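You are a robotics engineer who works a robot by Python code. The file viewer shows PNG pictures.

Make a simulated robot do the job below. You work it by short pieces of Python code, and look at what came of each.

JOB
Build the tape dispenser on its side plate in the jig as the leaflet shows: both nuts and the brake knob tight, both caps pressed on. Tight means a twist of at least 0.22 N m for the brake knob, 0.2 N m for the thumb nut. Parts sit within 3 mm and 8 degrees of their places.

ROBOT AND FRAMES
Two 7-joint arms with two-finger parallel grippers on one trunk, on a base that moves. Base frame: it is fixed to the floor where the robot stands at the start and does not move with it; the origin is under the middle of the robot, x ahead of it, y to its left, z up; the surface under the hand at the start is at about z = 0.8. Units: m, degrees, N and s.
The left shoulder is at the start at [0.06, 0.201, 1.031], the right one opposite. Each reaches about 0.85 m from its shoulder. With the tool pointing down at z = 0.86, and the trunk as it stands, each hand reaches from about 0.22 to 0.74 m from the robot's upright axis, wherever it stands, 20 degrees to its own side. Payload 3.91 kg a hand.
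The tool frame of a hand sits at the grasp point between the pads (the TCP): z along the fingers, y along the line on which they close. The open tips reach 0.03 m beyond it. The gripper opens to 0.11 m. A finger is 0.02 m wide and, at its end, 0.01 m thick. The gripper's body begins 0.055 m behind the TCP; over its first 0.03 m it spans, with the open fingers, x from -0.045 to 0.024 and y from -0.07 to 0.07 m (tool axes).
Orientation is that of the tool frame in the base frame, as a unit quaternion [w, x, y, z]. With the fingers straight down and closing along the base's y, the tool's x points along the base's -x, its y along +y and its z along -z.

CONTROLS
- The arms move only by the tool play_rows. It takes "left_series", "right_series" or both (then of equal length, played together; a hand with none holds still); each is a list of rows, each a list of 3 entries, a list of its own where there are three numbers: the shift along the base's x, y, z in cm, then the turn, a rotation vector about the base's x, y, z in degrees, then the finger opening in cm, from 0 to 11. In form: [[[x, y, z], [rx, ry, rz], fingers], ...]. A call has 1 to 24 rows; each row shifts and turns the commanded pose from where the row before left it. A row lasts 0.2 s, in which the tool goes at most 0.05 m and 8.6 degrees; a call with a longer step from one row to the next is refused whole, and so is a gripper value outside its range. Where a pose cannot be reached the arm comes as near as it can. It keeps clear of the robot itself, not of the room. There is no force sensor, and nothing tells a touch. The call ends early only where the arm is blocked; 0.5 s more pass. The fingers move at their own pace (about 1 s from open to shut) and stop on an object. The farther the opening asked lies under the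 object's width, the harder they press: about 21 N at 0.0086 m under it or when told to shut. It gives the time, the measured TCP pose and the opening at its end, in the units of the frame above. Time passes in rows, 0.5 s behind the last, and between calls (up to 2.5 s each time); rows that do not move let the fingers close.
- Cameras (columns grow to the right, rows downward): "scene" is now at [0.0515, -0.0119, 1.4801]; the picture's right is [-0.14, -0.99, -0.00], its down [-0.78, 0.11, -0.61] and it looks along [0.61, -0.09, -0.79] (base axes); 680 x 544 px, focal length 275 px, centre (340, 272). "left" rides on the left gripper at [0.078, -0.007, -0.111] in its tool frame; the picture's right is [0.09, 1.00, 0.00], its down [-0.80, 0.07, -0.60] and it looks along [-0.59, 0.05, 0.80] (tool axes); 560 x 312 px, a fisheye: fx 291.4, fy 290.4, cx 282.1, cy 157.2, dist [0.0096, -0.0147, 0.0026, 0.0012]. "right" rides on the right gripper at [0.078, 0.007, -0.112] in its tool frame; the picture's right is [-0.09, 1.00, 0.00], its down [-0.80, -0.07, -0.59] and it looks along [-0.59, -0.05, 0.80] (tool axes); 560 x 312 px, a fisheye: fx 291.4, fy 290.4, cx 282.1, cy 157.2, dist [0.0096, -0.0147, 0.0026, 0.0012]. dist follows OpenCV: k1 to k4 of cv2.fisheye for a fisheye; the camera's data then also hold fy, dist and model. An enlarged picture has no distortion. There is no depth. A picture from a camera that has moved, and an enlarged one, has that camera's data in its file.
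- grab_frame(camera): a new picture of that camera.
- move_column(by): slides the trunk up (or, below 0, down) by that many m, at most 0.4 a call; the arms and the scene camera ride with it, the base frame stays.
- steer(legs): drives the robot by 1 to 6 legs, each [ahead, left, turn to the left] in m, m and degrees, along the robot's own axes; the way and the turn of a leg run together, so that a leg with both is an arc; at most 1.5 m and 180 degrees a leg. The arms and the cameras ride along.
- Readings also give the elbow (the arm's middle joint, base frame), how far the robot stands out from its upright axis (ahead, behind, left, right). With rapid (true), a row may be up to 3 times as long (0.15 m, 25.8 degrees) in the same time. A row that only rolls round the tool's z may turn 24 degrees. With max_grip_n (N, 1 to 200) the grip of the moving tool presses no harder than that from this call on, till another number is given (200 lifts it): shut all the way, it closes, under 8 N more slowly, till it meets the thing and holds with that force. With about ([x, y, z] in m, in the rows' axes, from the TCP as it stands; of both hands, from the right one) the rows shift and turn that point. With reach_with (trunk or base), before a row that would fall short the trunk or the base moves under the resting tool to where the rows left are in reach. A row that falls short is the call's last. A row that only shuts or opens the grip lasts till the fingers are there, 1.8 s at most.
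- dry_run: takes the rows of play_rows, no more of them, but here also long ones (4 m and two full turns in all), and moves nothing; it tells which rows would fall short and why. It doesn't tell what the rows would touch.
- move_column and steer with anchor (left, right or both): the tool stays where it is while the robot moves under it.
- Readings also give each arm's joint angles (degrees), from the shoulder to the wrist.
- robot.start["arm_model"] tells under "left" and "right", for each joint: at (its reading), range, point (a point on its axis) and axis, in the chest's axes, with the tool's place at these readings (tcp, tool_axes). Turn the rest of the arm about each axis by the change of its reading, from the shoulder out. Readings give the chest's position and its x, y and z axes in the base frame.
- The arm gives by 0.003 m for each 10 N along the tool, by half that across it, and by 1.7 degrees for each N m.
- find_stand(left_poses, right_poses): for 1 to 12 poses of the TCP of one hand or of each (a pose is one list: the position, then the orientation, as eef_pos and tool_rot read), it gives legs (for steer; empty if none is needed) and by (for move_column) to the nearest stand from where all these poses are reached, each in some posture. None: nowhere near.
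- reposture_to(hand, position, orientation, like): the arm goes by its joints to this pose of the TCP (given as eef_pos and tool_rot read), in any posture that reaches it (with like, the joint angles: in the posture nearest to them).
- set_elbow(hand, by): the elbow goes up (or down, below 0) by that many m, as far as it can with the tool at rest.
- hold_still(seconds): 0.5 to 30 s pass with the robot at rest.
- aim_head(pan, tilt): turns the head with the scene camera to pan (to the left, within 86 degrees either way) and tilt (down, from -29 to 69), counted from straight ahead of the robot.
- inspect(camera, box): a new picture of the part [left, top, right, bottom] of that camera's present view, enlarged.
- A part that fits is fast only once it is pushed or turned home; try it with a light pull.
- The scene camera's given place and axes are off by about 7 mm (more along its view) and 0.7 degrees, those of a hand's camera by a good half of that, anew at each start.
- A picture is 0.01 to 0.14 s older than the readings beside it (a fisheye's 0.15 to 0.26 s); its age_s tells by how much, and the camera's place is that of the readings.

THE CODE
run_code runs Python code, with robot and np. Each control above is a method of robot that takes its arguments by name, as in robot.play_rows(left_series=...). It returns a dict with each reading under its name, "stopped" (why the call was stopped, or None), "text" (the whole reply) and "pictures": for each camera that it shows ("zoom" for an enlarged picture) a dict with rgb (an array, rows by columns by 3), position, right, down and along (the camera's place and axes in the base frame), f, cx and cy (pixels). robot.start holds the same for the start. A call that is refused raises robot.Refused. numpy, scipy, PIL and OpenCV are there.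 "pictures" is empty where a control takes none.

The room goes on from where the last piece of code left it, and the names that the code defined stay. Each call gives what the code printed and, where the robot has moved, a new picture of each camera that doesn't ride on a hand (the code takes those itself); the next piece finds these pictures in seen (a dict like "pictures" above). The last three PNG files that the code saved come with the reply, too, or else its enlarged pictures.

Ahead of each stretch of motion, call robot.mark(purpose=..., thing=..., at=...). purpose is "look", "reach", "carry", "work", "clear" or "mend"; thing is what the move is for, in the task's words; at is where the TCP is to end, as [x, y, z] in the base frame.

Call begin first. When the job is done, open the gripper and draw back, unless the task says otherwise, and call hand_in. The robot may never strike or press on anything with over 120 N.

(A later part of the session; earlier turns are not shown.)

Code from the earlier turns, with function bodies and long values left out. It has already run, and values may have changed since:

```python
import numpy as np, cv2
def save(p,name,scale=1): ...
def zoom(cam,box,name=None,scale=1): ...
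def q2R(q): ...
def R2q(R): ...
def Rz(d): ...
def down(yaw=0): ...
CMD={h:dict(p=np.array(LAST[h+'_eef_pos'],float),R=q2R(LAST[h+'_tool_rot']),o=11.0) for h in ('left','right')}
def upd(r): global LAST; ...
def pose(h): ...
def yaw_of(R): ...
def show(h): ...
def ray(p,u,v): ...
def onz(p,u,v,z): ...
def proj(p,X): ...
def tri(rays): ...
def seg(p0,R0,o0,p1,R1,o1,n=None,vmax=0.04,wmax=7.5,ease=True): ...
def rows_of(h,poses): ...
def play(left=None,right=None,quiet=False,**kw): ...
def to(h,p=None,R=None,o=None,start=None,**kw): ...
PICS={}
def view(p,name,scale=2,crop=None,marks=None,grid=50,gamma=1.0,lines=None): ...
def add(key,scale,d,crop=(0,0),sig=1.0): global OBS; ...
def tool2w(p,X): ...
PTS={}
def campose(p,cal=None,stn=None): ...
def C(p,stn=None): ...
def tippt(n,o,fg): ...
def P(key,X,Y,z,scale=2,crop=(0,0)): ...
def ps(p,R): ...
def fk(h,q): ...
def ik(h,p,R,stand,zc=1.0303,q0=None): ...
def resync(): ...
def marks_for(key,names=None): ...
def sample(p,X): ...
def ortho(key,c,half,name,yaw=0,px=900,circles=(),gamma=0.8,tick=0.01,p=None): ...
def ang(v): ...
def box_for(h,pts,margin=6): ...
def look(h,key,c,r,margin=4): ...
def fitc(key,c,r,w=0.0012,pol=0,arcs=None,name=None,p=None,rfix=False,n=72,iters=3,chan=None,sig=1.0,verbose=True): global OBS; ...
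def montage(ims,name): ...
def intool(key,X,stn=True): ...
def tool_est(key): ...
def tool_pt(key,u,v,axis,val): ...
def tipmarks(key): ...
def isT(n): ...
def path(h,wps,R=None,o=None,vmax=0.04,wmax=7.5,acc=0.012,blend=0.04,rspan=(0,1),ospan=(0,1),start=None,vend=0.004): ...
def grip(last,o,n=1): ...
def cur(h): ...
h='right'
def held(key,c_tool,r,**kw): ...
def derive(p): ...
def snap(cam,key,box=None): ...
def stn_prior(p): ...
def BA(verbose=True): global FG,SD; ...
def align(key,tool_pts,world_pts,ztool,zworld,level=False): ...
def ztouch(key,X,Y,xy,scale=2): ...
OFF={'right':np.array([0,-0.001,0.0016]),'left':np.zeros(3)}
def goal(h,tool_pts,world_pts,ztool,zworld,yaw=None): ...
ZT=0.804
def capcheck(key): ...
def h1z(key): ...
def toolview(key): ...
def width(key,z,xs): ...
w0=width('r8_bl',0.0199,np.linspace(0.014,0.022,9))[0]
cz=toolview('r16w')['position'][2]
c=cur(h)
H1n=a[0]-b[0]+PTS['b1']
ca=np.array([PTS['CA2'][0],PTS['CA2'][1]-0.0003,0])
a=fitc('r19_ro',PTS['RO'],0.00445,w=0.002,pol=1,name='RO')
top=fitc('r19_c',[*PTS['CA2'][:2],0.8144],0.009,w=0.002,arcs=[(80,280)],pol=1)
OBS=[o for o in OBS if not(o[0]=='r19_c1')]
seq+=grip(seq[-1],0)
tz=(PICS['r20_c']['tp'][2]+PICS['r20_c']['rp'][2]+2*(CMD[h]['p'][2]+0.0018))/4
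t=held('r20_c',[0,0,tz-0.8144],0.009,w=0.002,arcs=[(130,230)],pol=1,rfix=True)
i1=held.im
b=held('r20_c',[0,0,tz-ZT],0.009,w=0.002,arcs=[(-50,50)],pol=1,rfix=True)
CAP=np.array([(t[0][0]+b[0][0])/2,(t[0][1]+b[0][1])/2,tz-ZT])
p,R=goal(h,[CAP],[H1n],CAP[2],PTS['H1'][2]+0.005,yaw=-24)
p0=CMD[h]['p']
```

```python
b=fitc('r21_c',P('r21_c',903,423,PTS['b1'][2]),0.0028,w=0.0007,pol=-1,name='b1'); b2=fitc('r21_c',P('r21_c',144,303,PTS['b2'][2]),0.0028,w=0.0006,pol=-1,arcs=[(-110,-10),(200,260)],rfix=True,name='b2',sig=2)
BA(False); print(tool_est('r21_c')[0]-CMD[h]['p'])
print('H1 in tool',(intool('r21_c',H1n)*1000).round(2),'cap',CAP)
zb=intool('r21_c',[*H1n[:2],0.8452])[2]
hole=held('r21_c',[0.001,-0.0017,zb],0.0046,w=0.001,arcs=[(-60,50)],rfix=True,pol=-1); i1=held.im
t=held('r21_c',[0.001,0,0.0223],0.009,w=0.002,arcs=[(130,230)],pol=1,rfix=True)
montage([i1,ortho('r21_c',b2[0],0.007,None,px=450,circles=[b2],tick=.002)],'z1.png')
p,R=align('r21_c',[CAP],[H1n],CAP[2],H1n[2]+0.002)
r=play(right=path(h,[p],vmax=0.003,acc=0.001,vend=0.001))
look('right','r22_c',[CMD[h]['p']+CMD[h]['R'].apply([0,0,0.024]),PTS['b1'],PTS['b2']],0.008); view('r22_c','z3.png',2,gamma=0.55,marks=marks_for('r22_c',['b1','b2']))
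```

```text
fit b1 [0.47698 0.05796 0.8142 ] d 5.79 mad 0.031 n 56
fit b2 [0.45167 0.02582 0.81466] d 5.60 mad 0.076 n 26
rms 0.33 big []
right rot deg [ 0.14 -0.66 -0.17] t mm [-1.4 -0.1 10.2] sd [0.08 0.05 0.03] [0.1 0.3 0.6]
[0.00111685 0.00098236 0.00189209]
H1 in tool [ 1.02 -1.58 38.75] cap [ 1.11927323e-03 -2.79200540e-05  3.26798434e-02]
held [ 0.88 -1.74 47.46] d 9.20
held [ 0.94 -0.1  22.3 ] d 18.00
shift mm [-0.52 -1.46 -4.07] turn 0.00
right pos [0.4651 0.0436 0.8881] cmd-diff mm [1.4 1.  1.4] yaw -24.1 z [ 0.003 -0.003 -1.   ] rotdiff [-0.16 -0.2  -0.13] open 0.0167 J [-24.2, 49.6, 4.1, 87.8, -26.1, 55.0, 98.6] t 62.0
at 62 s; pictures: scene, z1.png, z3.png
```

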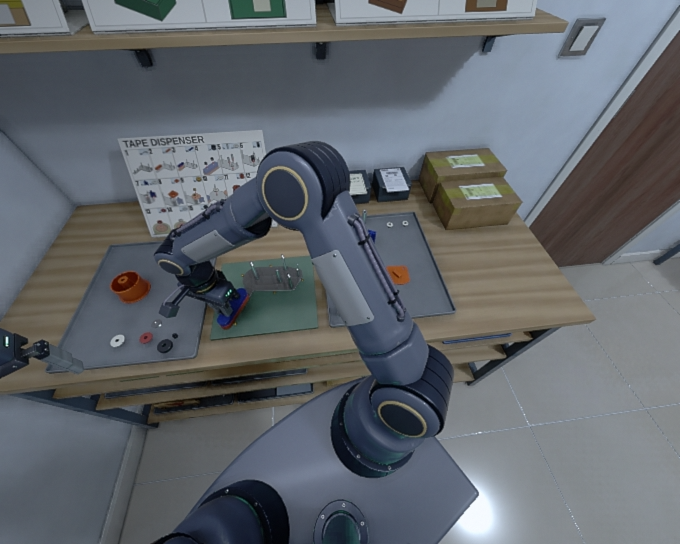

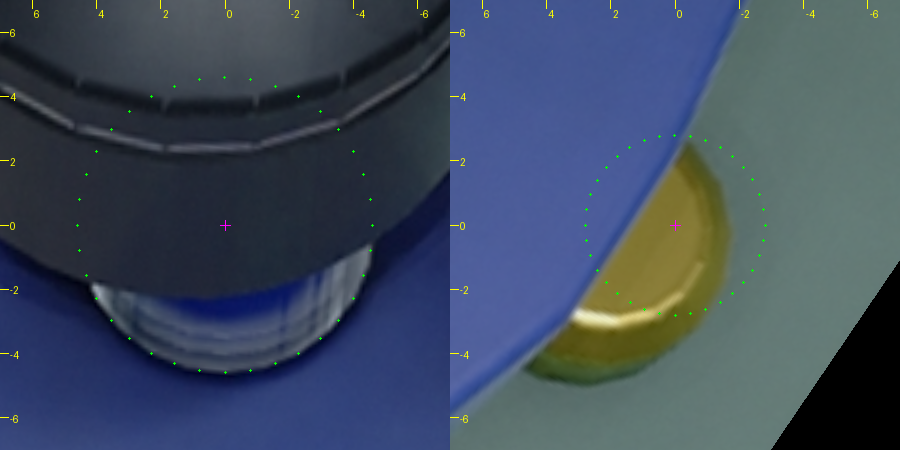

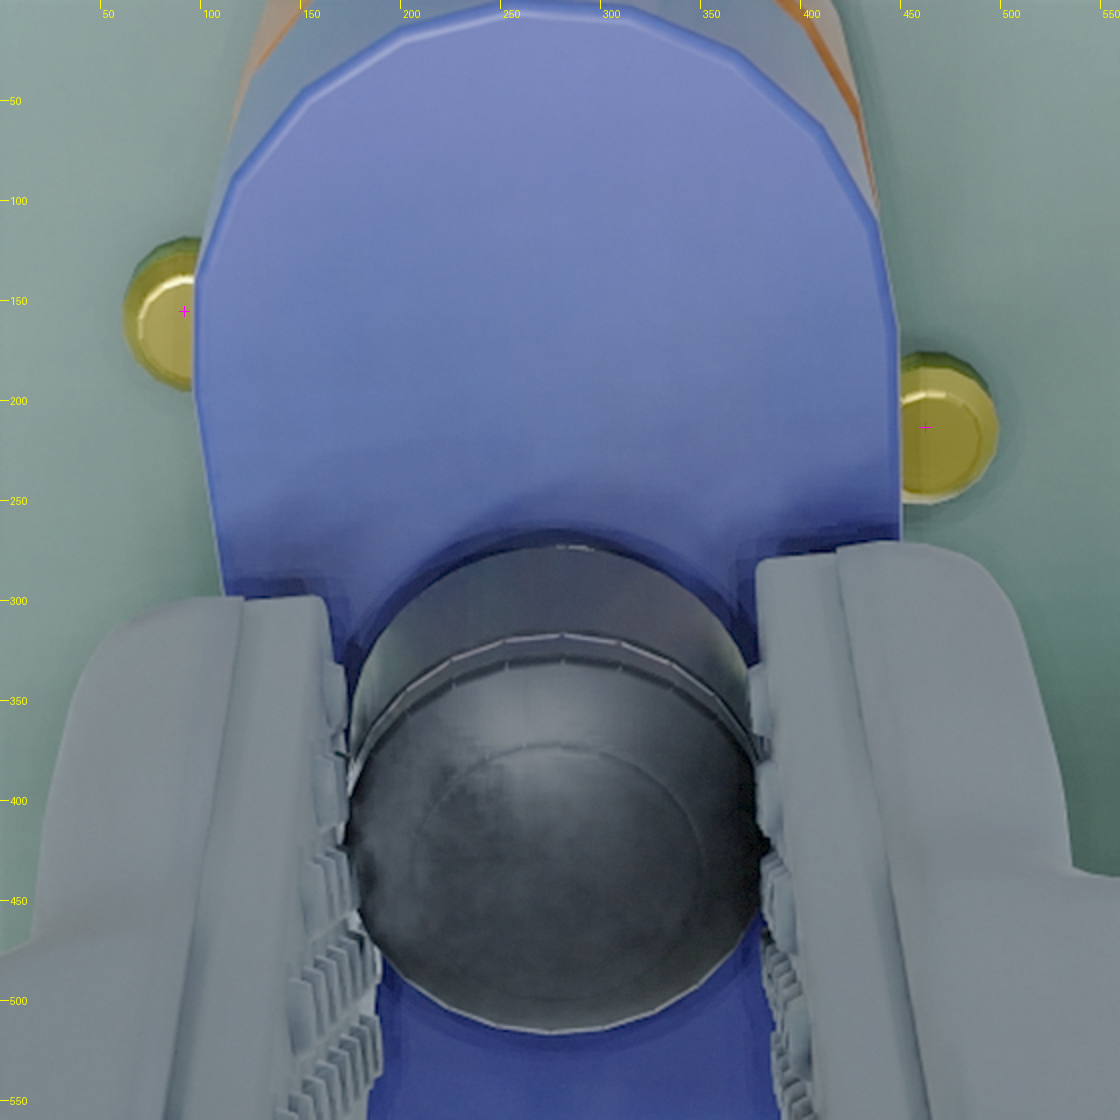

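```python
OBS=[o for o in OBS if not(o[0]=='r21_c' and o[1]=='b2')]
b=fitc('r22_c',P('r22_c',933,441,PTS['b1'][2]),0.0028,w=0.0007,pol=-1,name='b1'); BA(False)
print(tool_est('r22_c')[0]-CMD[h]['p'],'H1 in tool',(intool('r22_c',H1n)*1000).round(2))
p,R=align('r22_c',[CAP],[H1n],CAP[2],H1n[2]+0.001)
robot.mark(purpose='work',thing='cap',at=[p[0],p[1],0.878])
zn=p[2]-(H1n[2]+0.001-0.8452); print('neutral cmd z',zn)
p2=p.copy(); p2[2]=zn-0.0075
seq=path(h,[p,p2],vmax=0.003,acc=0.001,blend=0.0005,vend=0.001); r=play(right=seq+[seq[-1]])
look('right','r23w',CMD[h]['p']+CMD[h]['R'].apply([0.005,0,0.04]),0.024); view('r23w','z1.png',1.8,gamma=0.6)
w1=width('r23w',0.0329,np.linspace(0.0125,0.0135,5))[0]; print(w1,'blue top in tool z',cz+(0.0329-cz)*w0/w1,'z',PICS['r23w']['tp'][2])
t=held('r23w',[0.001,0,0.0223],0.009,w=0.002,arcs=[(130,230)],pol=1,rfix=True)
snap('scene','s8_j',[205,285,255,325]); view('s8_j','z2.png',1.5,gamma=0.6)
```

```text
fit b1 [0.47749 0.05946 0.81434] d 5.70 mad 0.038 n 52
rms 0.32 big []
right rot deg [ 0.13 -0.66 -0.17] t mm [-1.4 -0.2 10.3] sd [0.08 0.05 0.03] [0.1 0.3 0.6]
[0.00103226 0.00061302 0.00108911] H1 in tool [ 1.18  0.39 33.88]
shift mm [ 0.11  0.4  -0.2 ] turn 0.00
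neutral cmd z 0.8767937319968958
right pos [0.4651 0.0443 0.8789] cmd-diff mm [1.3 1.3 9.6] yaw -24.1 z [ 0.004  0.001 -1.   ] rotdiff [ 0.06 -0.25 -0.13] open 0.0167 J [-24.1, 50.8, 3.6, 87.9, -26.4, 53.5, 98.8] t 63.9
31.9 blue top in tool z 0.03236713344198611 z 0.8785602030512916
numpy/_core/fromnumeric.py:3860: RuntimeWarning: Mean of empty slice.
  return _methods._mean(a, axis=axis, dtype=dtype,
numpy/_core/_methods.py:144: RuntimeWarning: invalid value encountered in scalar divide
  ret = ret.dtype.type(ret / rcount)
held [ 1.   0.  22.3] d 18.00
at 64 s; pictures: scene, z1.png, z2.png
```

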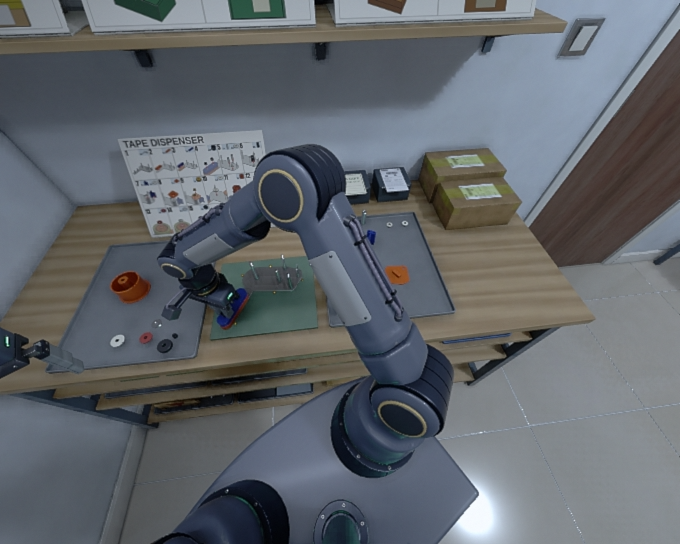

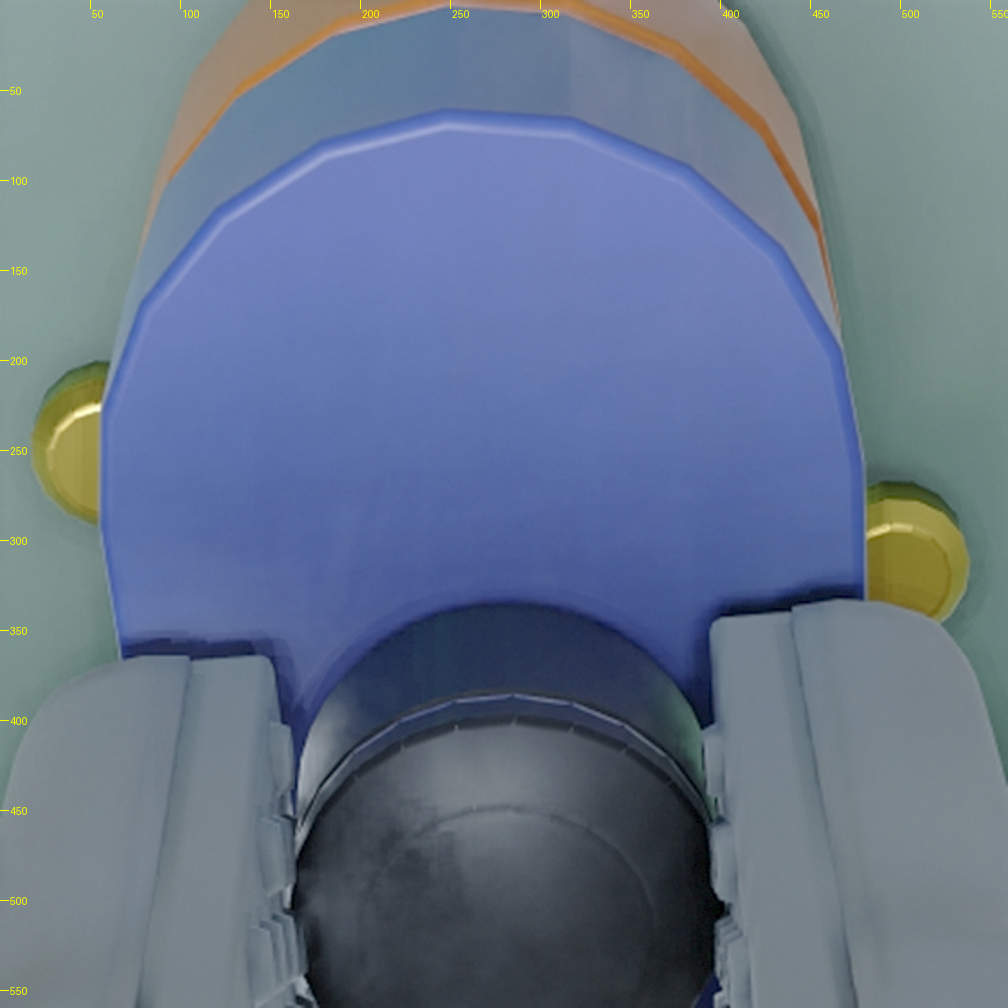

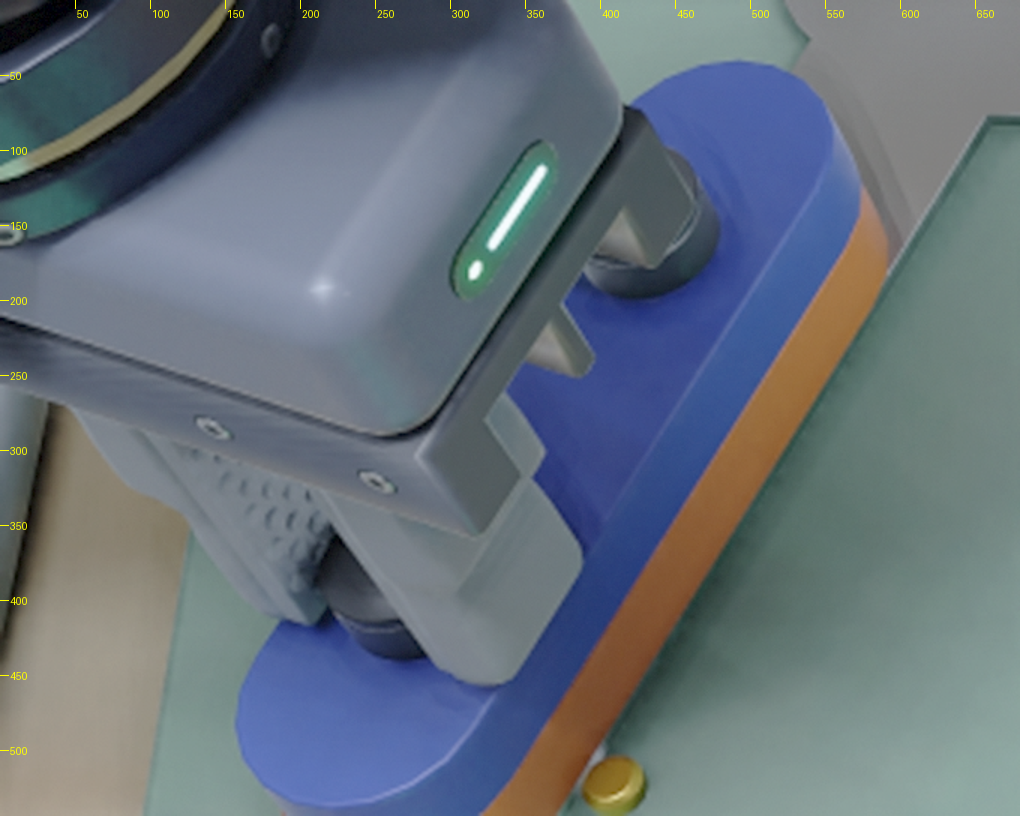

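```python
c=cur(h); r=play(right=path(h,[[c[0][0],c[0][1],zn+0.0025]],vmax=0.003,acc=0.001,vend=0.001))
look('right','r24w',CMD[h]['p']+CMD[h]['R'].apply([0.005,0,0.03]),0.024); view('r24w','z1.png',1.8,gamma=0.6)
w1=width('r24w',0.0329,np.linspace(0.0125,0.0135,5))[0]; print(w1,'blue top in tool z',cz+(0.0329-cz)*w0/w1,'z',PICS['r24w']['tp'][2])
snap('scene','s9_j',[205,285,255,325]); view('s9_j','z2.png',1.5,gamma=0.6)
```

```text
right pos [0.4636 0.045  0.8812] cmd-diff mm [-0.2  2.   1.9] yaw -24.0 z [ 0.002 -0.    -1.   ] rotdiff [-0.02 -0.11 -0.01] open 0.0167 J [-24.2, 50.3, 3.7, 88.0, -26.1, 53.9, 98.6] t 65.3
31.925 blue top in tool z 0.03226106086638145 z 0.8808683577918377
at 65 s; pictures: scene, z1.png, z2.png
```

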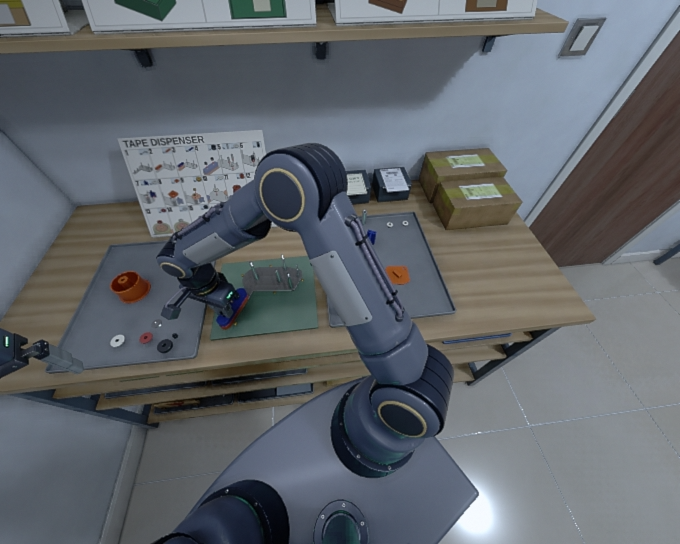

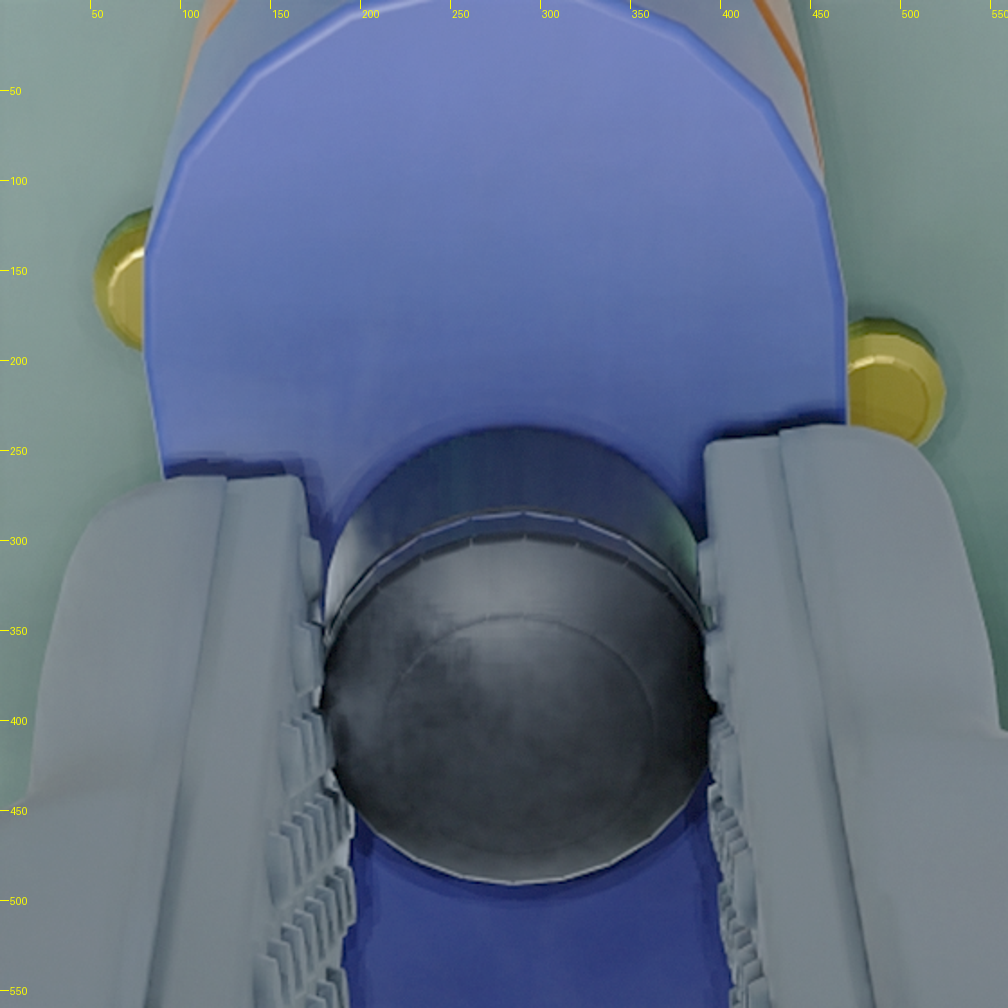

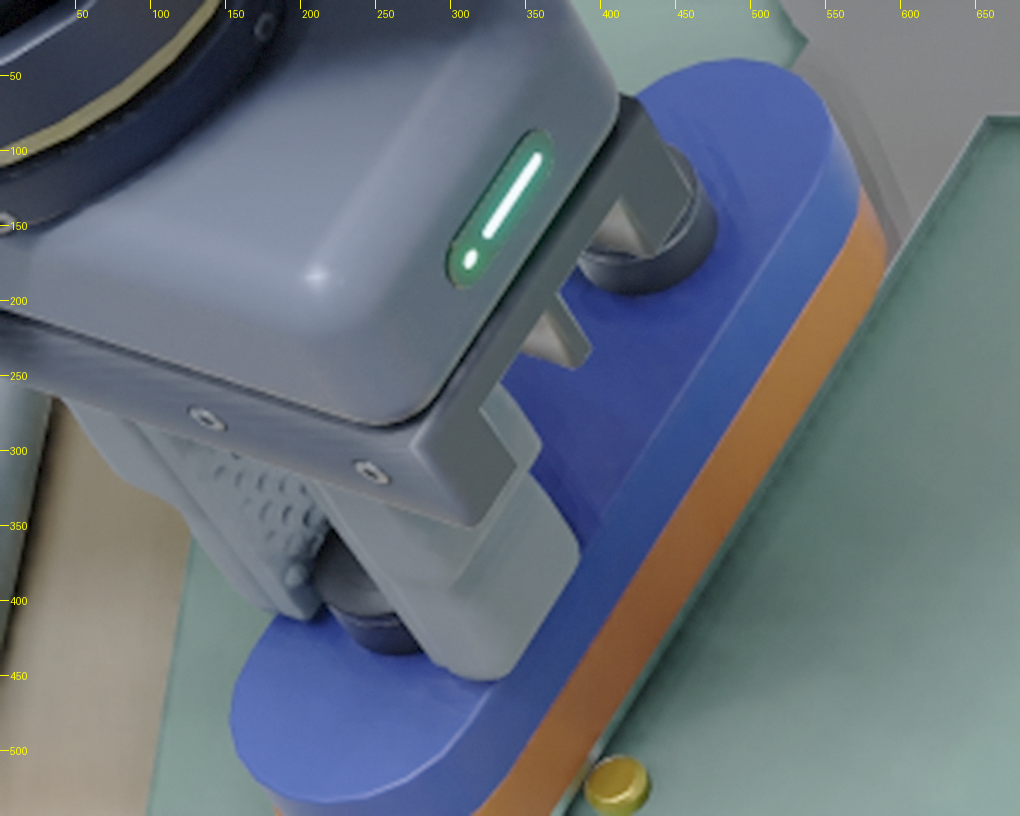

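```python
c=cur(h); seq=path(h,[[c[0][0],c[0][1],zn]],vmax=0.002,acc=0.001,vend=0.001)
robot.mark(purpose='clear',thing='cap',at=[0.464,0.044,0.92])
r=play(right=seq+grip(seq[-1],3.0),quiet=True)
t1=PTS['T1']
robot.mark(purpose='reach',thing='steel sleeve',at=[t1[0],t1[1],0.856])
p0=CMD[h]['p']
r=play(right=path(h,[[p0[0],p0[1],0.925],[t1[0],t1[1]+0.0,0.925],[t1[0]-0.001,t1[1],0.892]],R=down(0),o=3.0,rspan=(0.15,0.85),blend=0.035))
view(snap('right','r25'),'z1.png',2,gamma=0.8)
look('right','r25_t',[PTS['T1'],[*PTS['T1'][:2],ZT]],0.01); view('r25_t','z2.png',1.8,gamma=0.7,marks=marks_for('r25_t',['T1']))
snap('scene','s10_j',[210,250,320,338]); view('s10_j','z3.png',2,gamma=0.7,marks=marks_for('s10_j'))
```

```text
right pos [ 0.4572 -0.2523  0.8932] cmd-diff mm [0.5 0.1 1.2] yaw 0.0 z [ 0.006  0.002 -1.   ] rotdiff [ 0.11 -0.34  0.  ] open 0.0298 J [3.3, 13.0, -1.9, 129.9, -31.8, 39.3, 50.1] t 69.4
at 69 s; pictures: scene, z1.png, z2.png, z3.png
```

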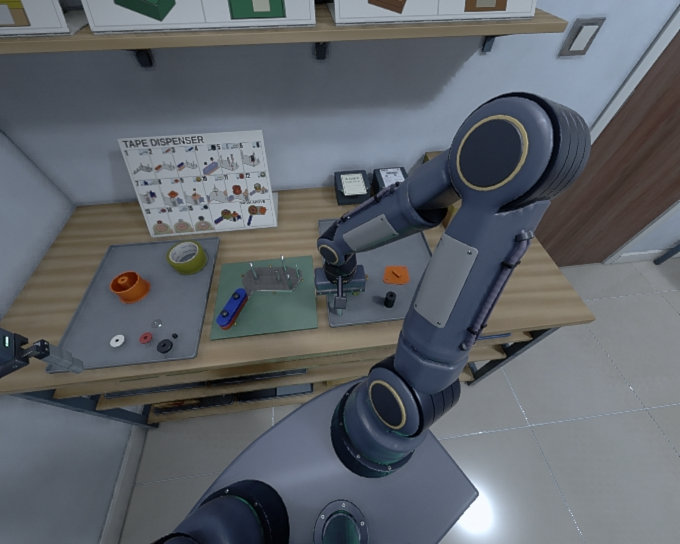

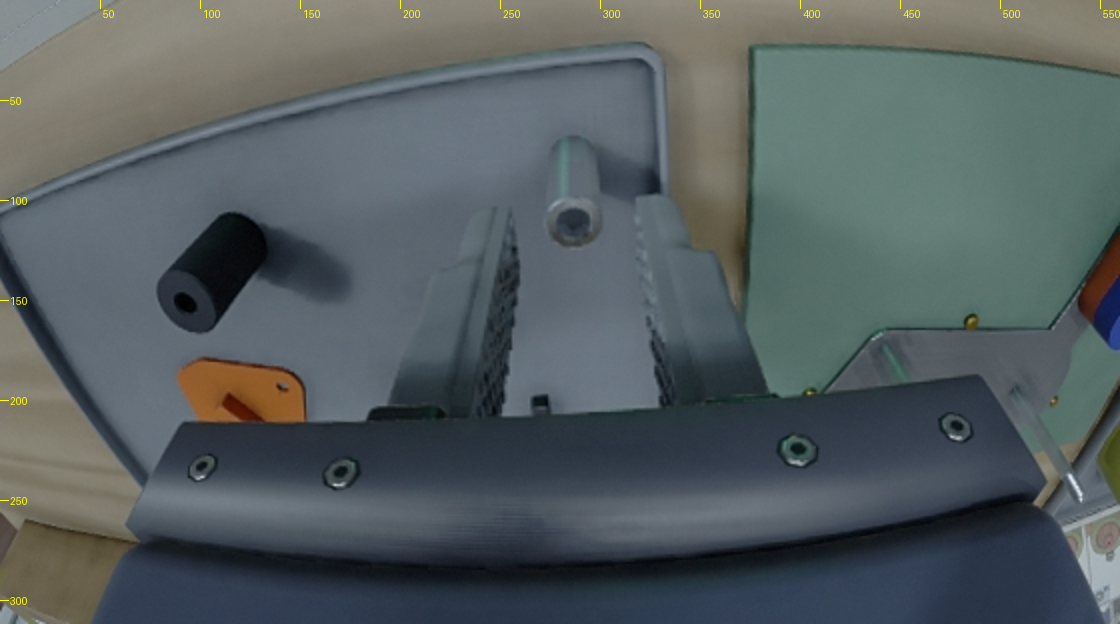

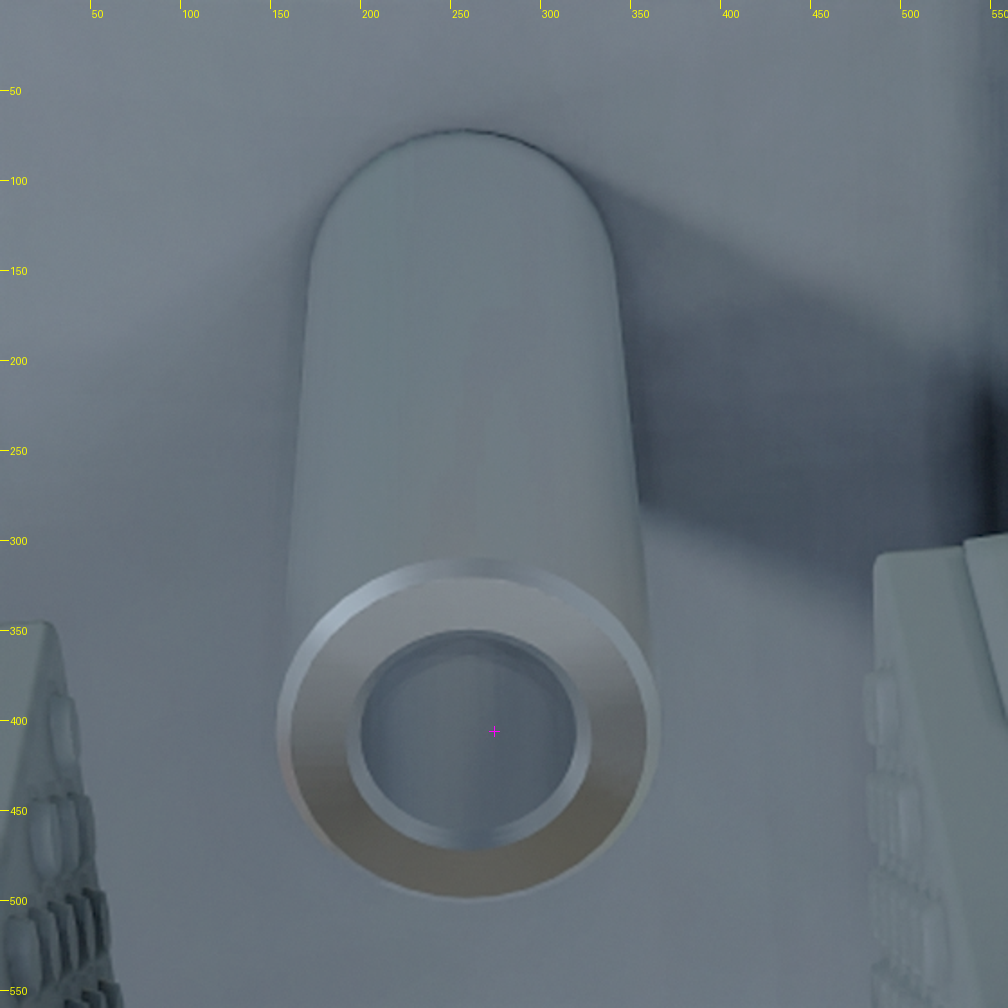

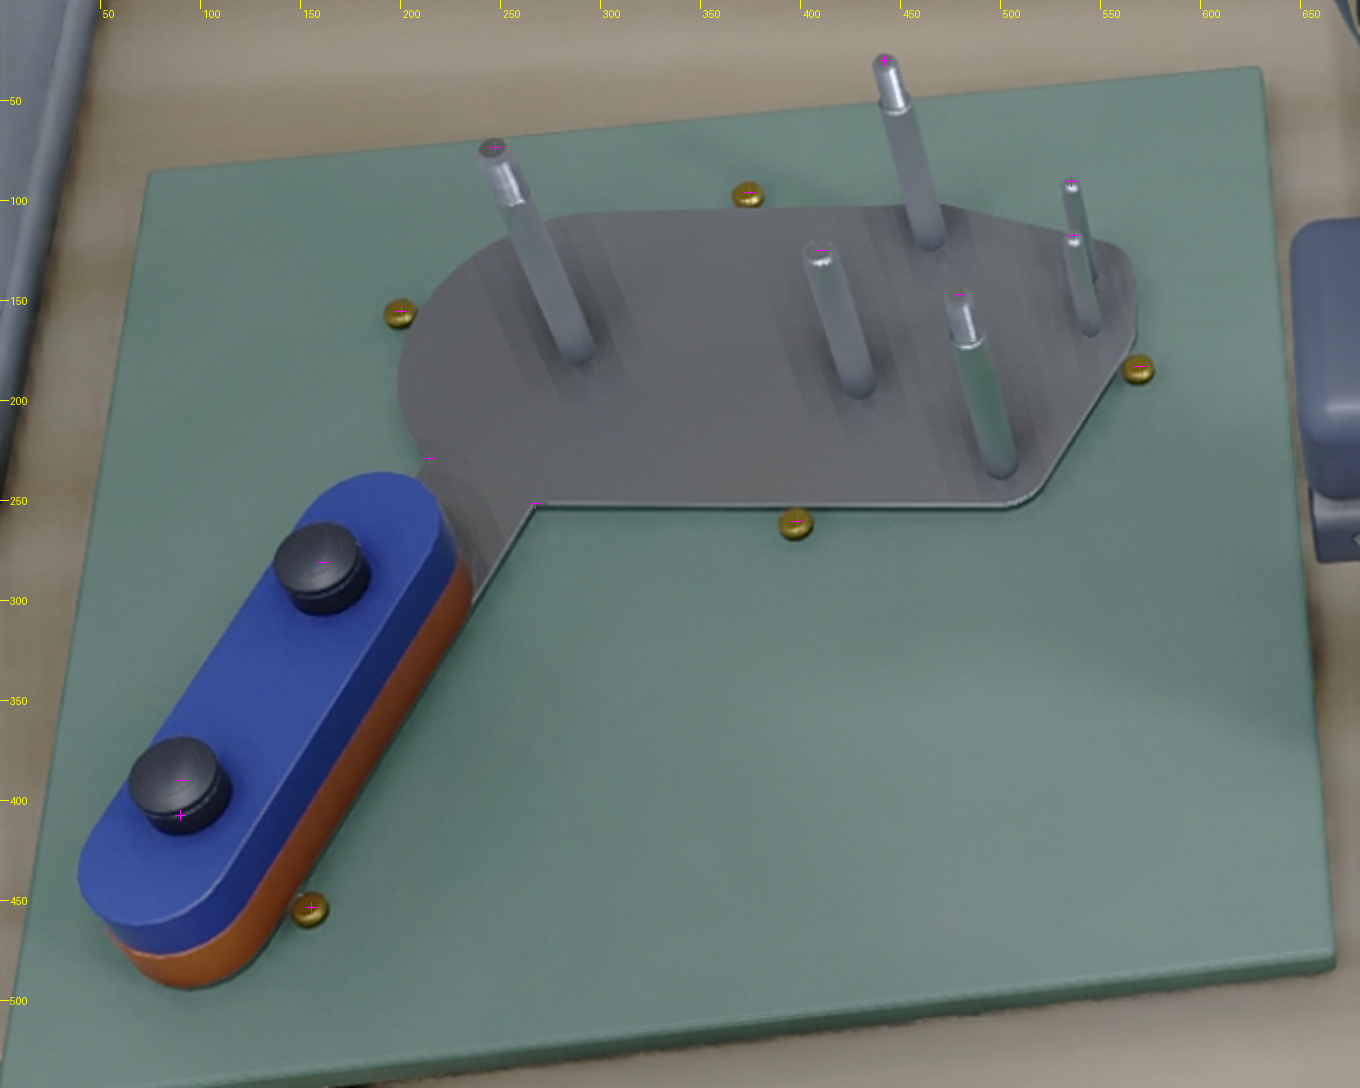

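```python
look('right','r25_ro',[PTS['RO'],PTS['C1']],0.012); fitc('r25_ro',PTS['RO'],0.00445,w=0.002,pol=1,name='RO'); fitc('r25_ro',PTS['C1'],0.0034,w=0.002,name='C1')
a=fitc('r25_t',P('r25_t',469,740,PTS['T1'][2],1.8),0.0047,w=0.0003,pol=0,name='T1')
BA(['T1']); 
a=fitc('r25_t',PTS['T1'],0.0047,w=0.0003); o_=fitc('r25_t',PTS['T1']-[0,0,.0006],0.0074,w=0.0004,arcs=[(-70,70)])
b=fitc('r25_t',[*PTS['T1'][:2],ZT+0.0006],o_[1],w=0.001,arcs=[(-50,50)],rfix=True)
montage([ortho('r25_t',a[0],0.011,None,px=450,circles=[a],tick=.002),ortho('r25_t',b[0],0.011,None,px=450,circles=[b],tick=.002)],'z1.png')
print(tool_est('r25_t')[0]-CMD[h]['p'])
p,R=align('r25_t',[[0,0,0]],[PTS['T1']],0.001,PTS['T1'][2])
seq=path(h,[p+[0,0,0.02],p],R=R,o=2.4,acc=0.008,blend=0.005); seq+=grip(seq[-1],0)
r=play(right=seq)
look('right','r26_t',[CMD[h]['p']+CMD[h]['R'].apply([0,0,z]) for z in (0,0.055)],0.01); view('r26_t','z2.png',1.8,gamma=0.7)
```

```text
fit RO [ 0.475   -0.39335  0.85101] d 8.85 mad 0.026 n 72
fit C1 [ 0.5557  -0.40397  0.80837] d 6.62 mad 0.023 n 72
fit T1 [ 0.45777 -0.25348  0.85599] d 8.96 mad 0.006 n 67
rms 0.34 big []
right rot deg [ 0.14 -0.65 -0.17] t mm [-1.5 -0.1 10.3] sd [0.08 0.05 0.03] [0.1 0.3 0.5]
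T1 [ 0.4578 -0.2527  0.8556] [0.4 0.3 0.7]
fit r25_t [ 0.4576  -0.2527   0.85559] d 9.24 mad 0.070 n 66
fit r25_t [ 0.45722 -0.25241  0.85499] d 14.37 mad 0.048 n 22
fit r25_t [ 0.4571  -0.25264  0.8046 ] d 14.37 mad 0.111 n 21
[0.00058726 0.00020551 0.00113254]
shift mm [  0.52  -0.51 -36.54] turn 0.00
right pos [ 0.4579 -0.252   0.8571] cmd-diff mm [0.7 0.9 1.6] yaw -0.0 z [ 0.     0.004 -1.   ] rotdiff [0.23 0.   0.  ] open 0.0153 J [6.2, 19.7, -1.9, 130.9, -38.2, 32.1, 55.1] t 71.2
at 71 s; pictures: scene, z1.png, z2.png
```

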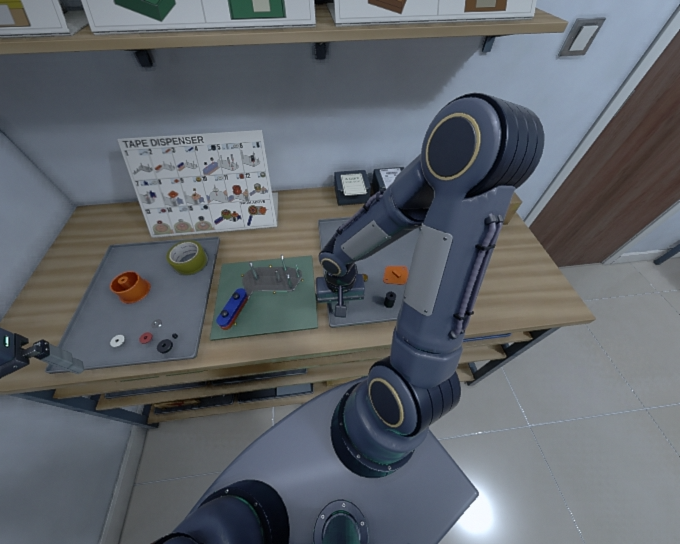

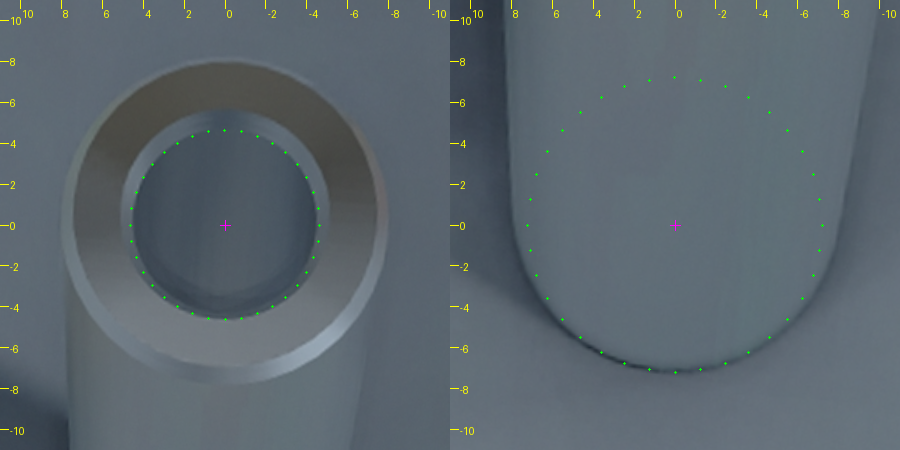

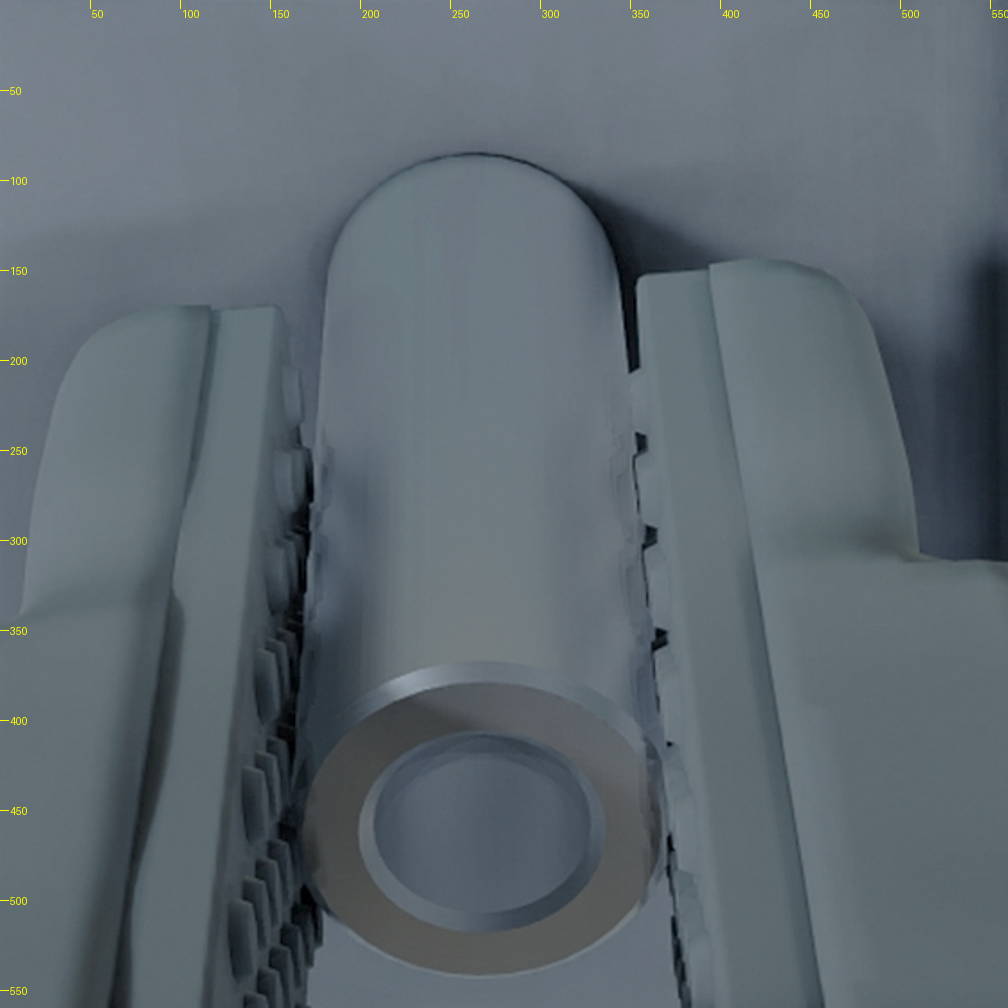

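```python
tz=(PICS['r26_t']['tp'][2]+PICS['r26_t']['rp'][2]+2*(CMD[h]['p'][2]+0.0012))/4; print(tz)
t=held('r26_t',[0,0,tz-0.856],0.00505,w=0.0005,arcs=[(-80,80)]); i1=held.im
t2=held('r26_t',[0,0,tz-0.856+0.0006],0.008,w=0.0006,arcs=[(-50,50),(130,230)]); i2=held.im
b=held('r26_t',[0,0,tz-ZT-0.0006],0.008,w=0.0015,arcs=[(-55,55)],rfix=True); montage([i1,i2,held.im],'z1.png')
TUB=np.array([b[0][0],b[0][1],tz-ZT]); OFF['right']=np.array([0.0007,0.0003,0.0012])
p,R=goal(h,[TUB],[PTS['M']],TUB[2],PTS['M'][2]+0.022,yaw=0)
robot.mark(purpose='carry',thing='steel sleeve',at=[p[0],p[1],0.867])
p0=CMD[h]['p']
r=play(right=path(h,[[p0[0],p0[1],0.962],[p[0]-0.005,p[1]-0.007,0.962],p],R=R,blend=0.04,vend=0.002))
view(snap('right','r27'),'z2.png',2,gamma=0.8)
look('right','r27_a',[PTS['M'],PTS['N'],PTS['AX'],PTS['P1']],0.008); view('r27_a','z3.png',2,gamma=0.7,marks=marks_for('r27_a'))
```

```text
0.857124671682171
held [ 0.23 -0.12  1.12] d 9.05
held [-0.56 -0.01  1.72] d 16.73
held [-0.99 -0.17 52.52] d 16.00
right pos [ 0.5765 -0.0847  0.9441] cmd-diff mm [1.3 1.2 1. ] yaw -0.1 z [ 0.     0.002 -1.   ] rotdiff [ 0.11  0.   -0.11] open 0.0153 J [-5.3, 35.8, 5.9, 88.2, -26.5, 62.3, 54.0] t 73.7
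at 74 s; pictures: scene, z1.png, z2.png, z3.png
```

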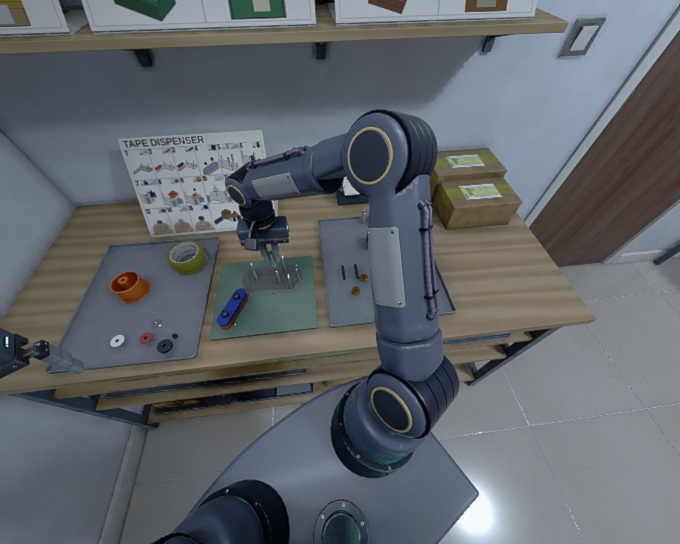

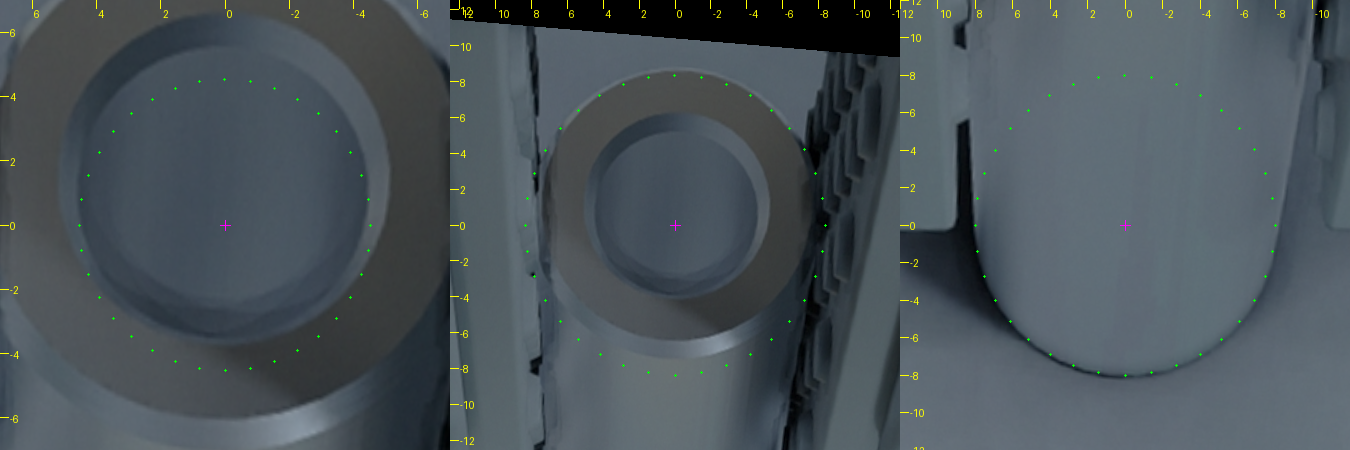

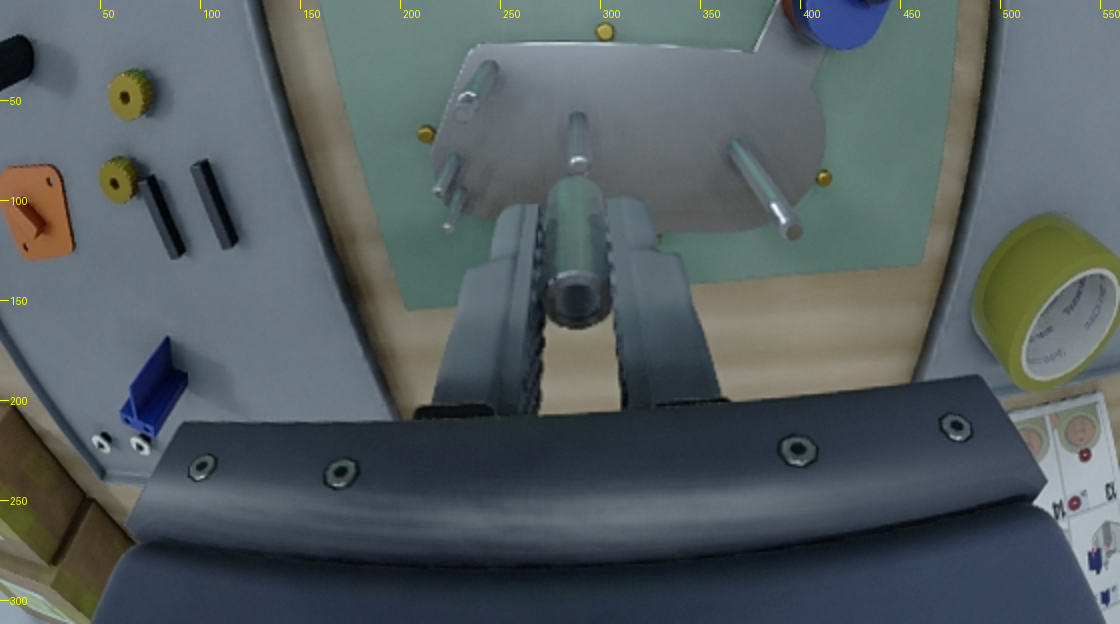

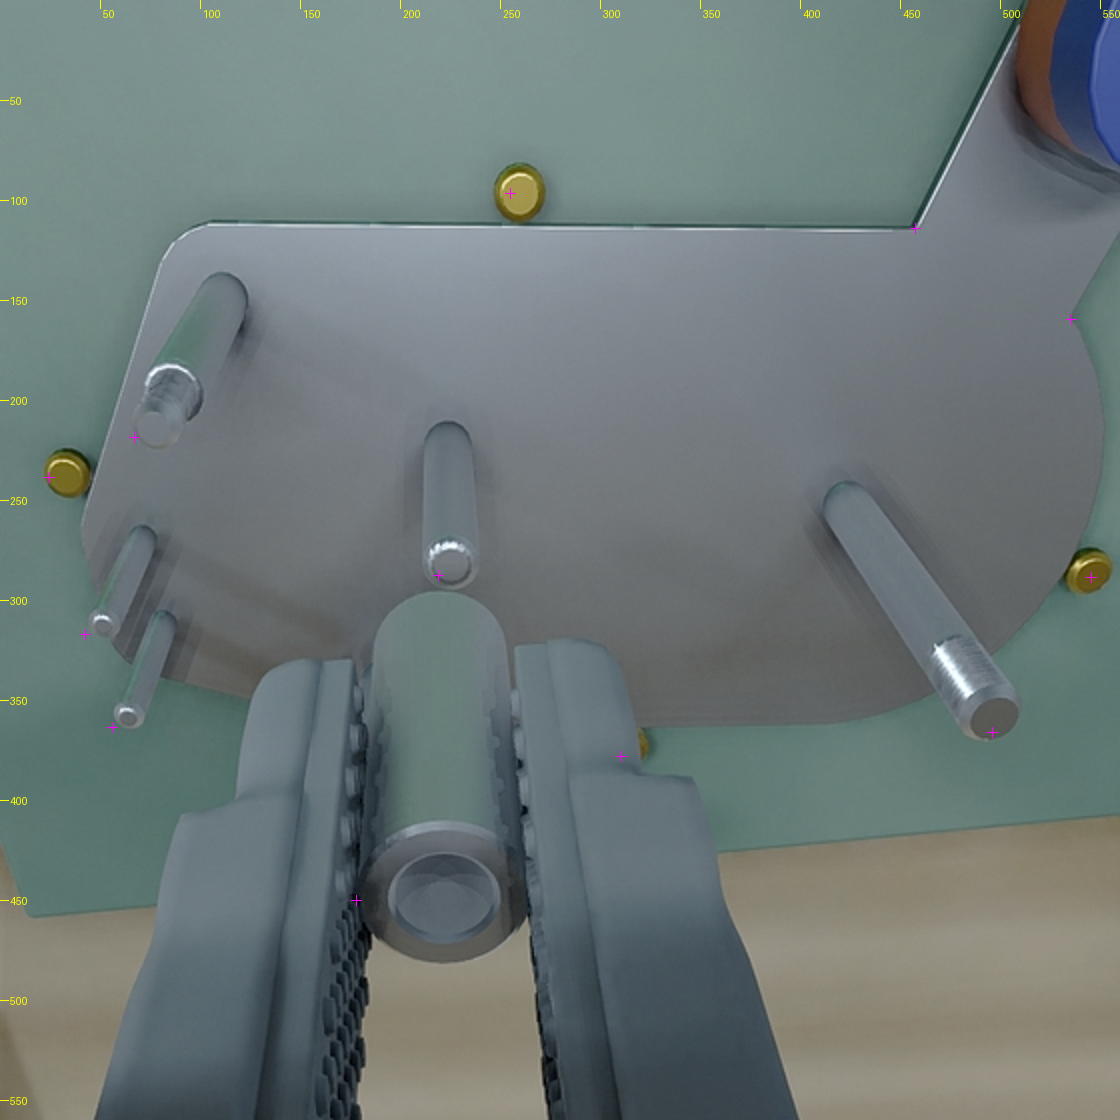

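```python
look('right','r27_b',[PTS['M'],PTS['N'],PTS['AX'],PTS['P1']],0.008); view('r27_b','z3.png',2,gamma=0.7,marks=marks_for('r27_b'))
for k in ('r27','r27_a','r27_b'): p=PICS[k]; print(k,p['tp'].round(4),p['rp'],p['age_s'],p['f'],p['cx'],p['cy'])
print(marks_for('r27_b',['b4','b3','b6','K1','K2'])*2)
```

```text
r27 [ 0.5761 -0.0856  0.9449] [ 0.5765 -0.0847  0.9441] 0.199 291.4 282.1 157.2
r27_a [ 0.5761 -0.0856  0.9449] [ 0.5765 -0.0847  0.9441] 0.199 693.3 206.1 462.6
r27_b [ 0.5761 -0.0856  0.9449] [ 0.5765 -0.0847  0.9441] 0.199 693.3 206.1 462.6
[[  48.92336695  477.17979517]
 [ 510.24959874  193.16500358]
 [1090.88140006  577.09608042]
 [ 915.04893663  228.19436943]
 [1071.48328645  319.04395722]]
at 74 s; pictures: z3.png
```

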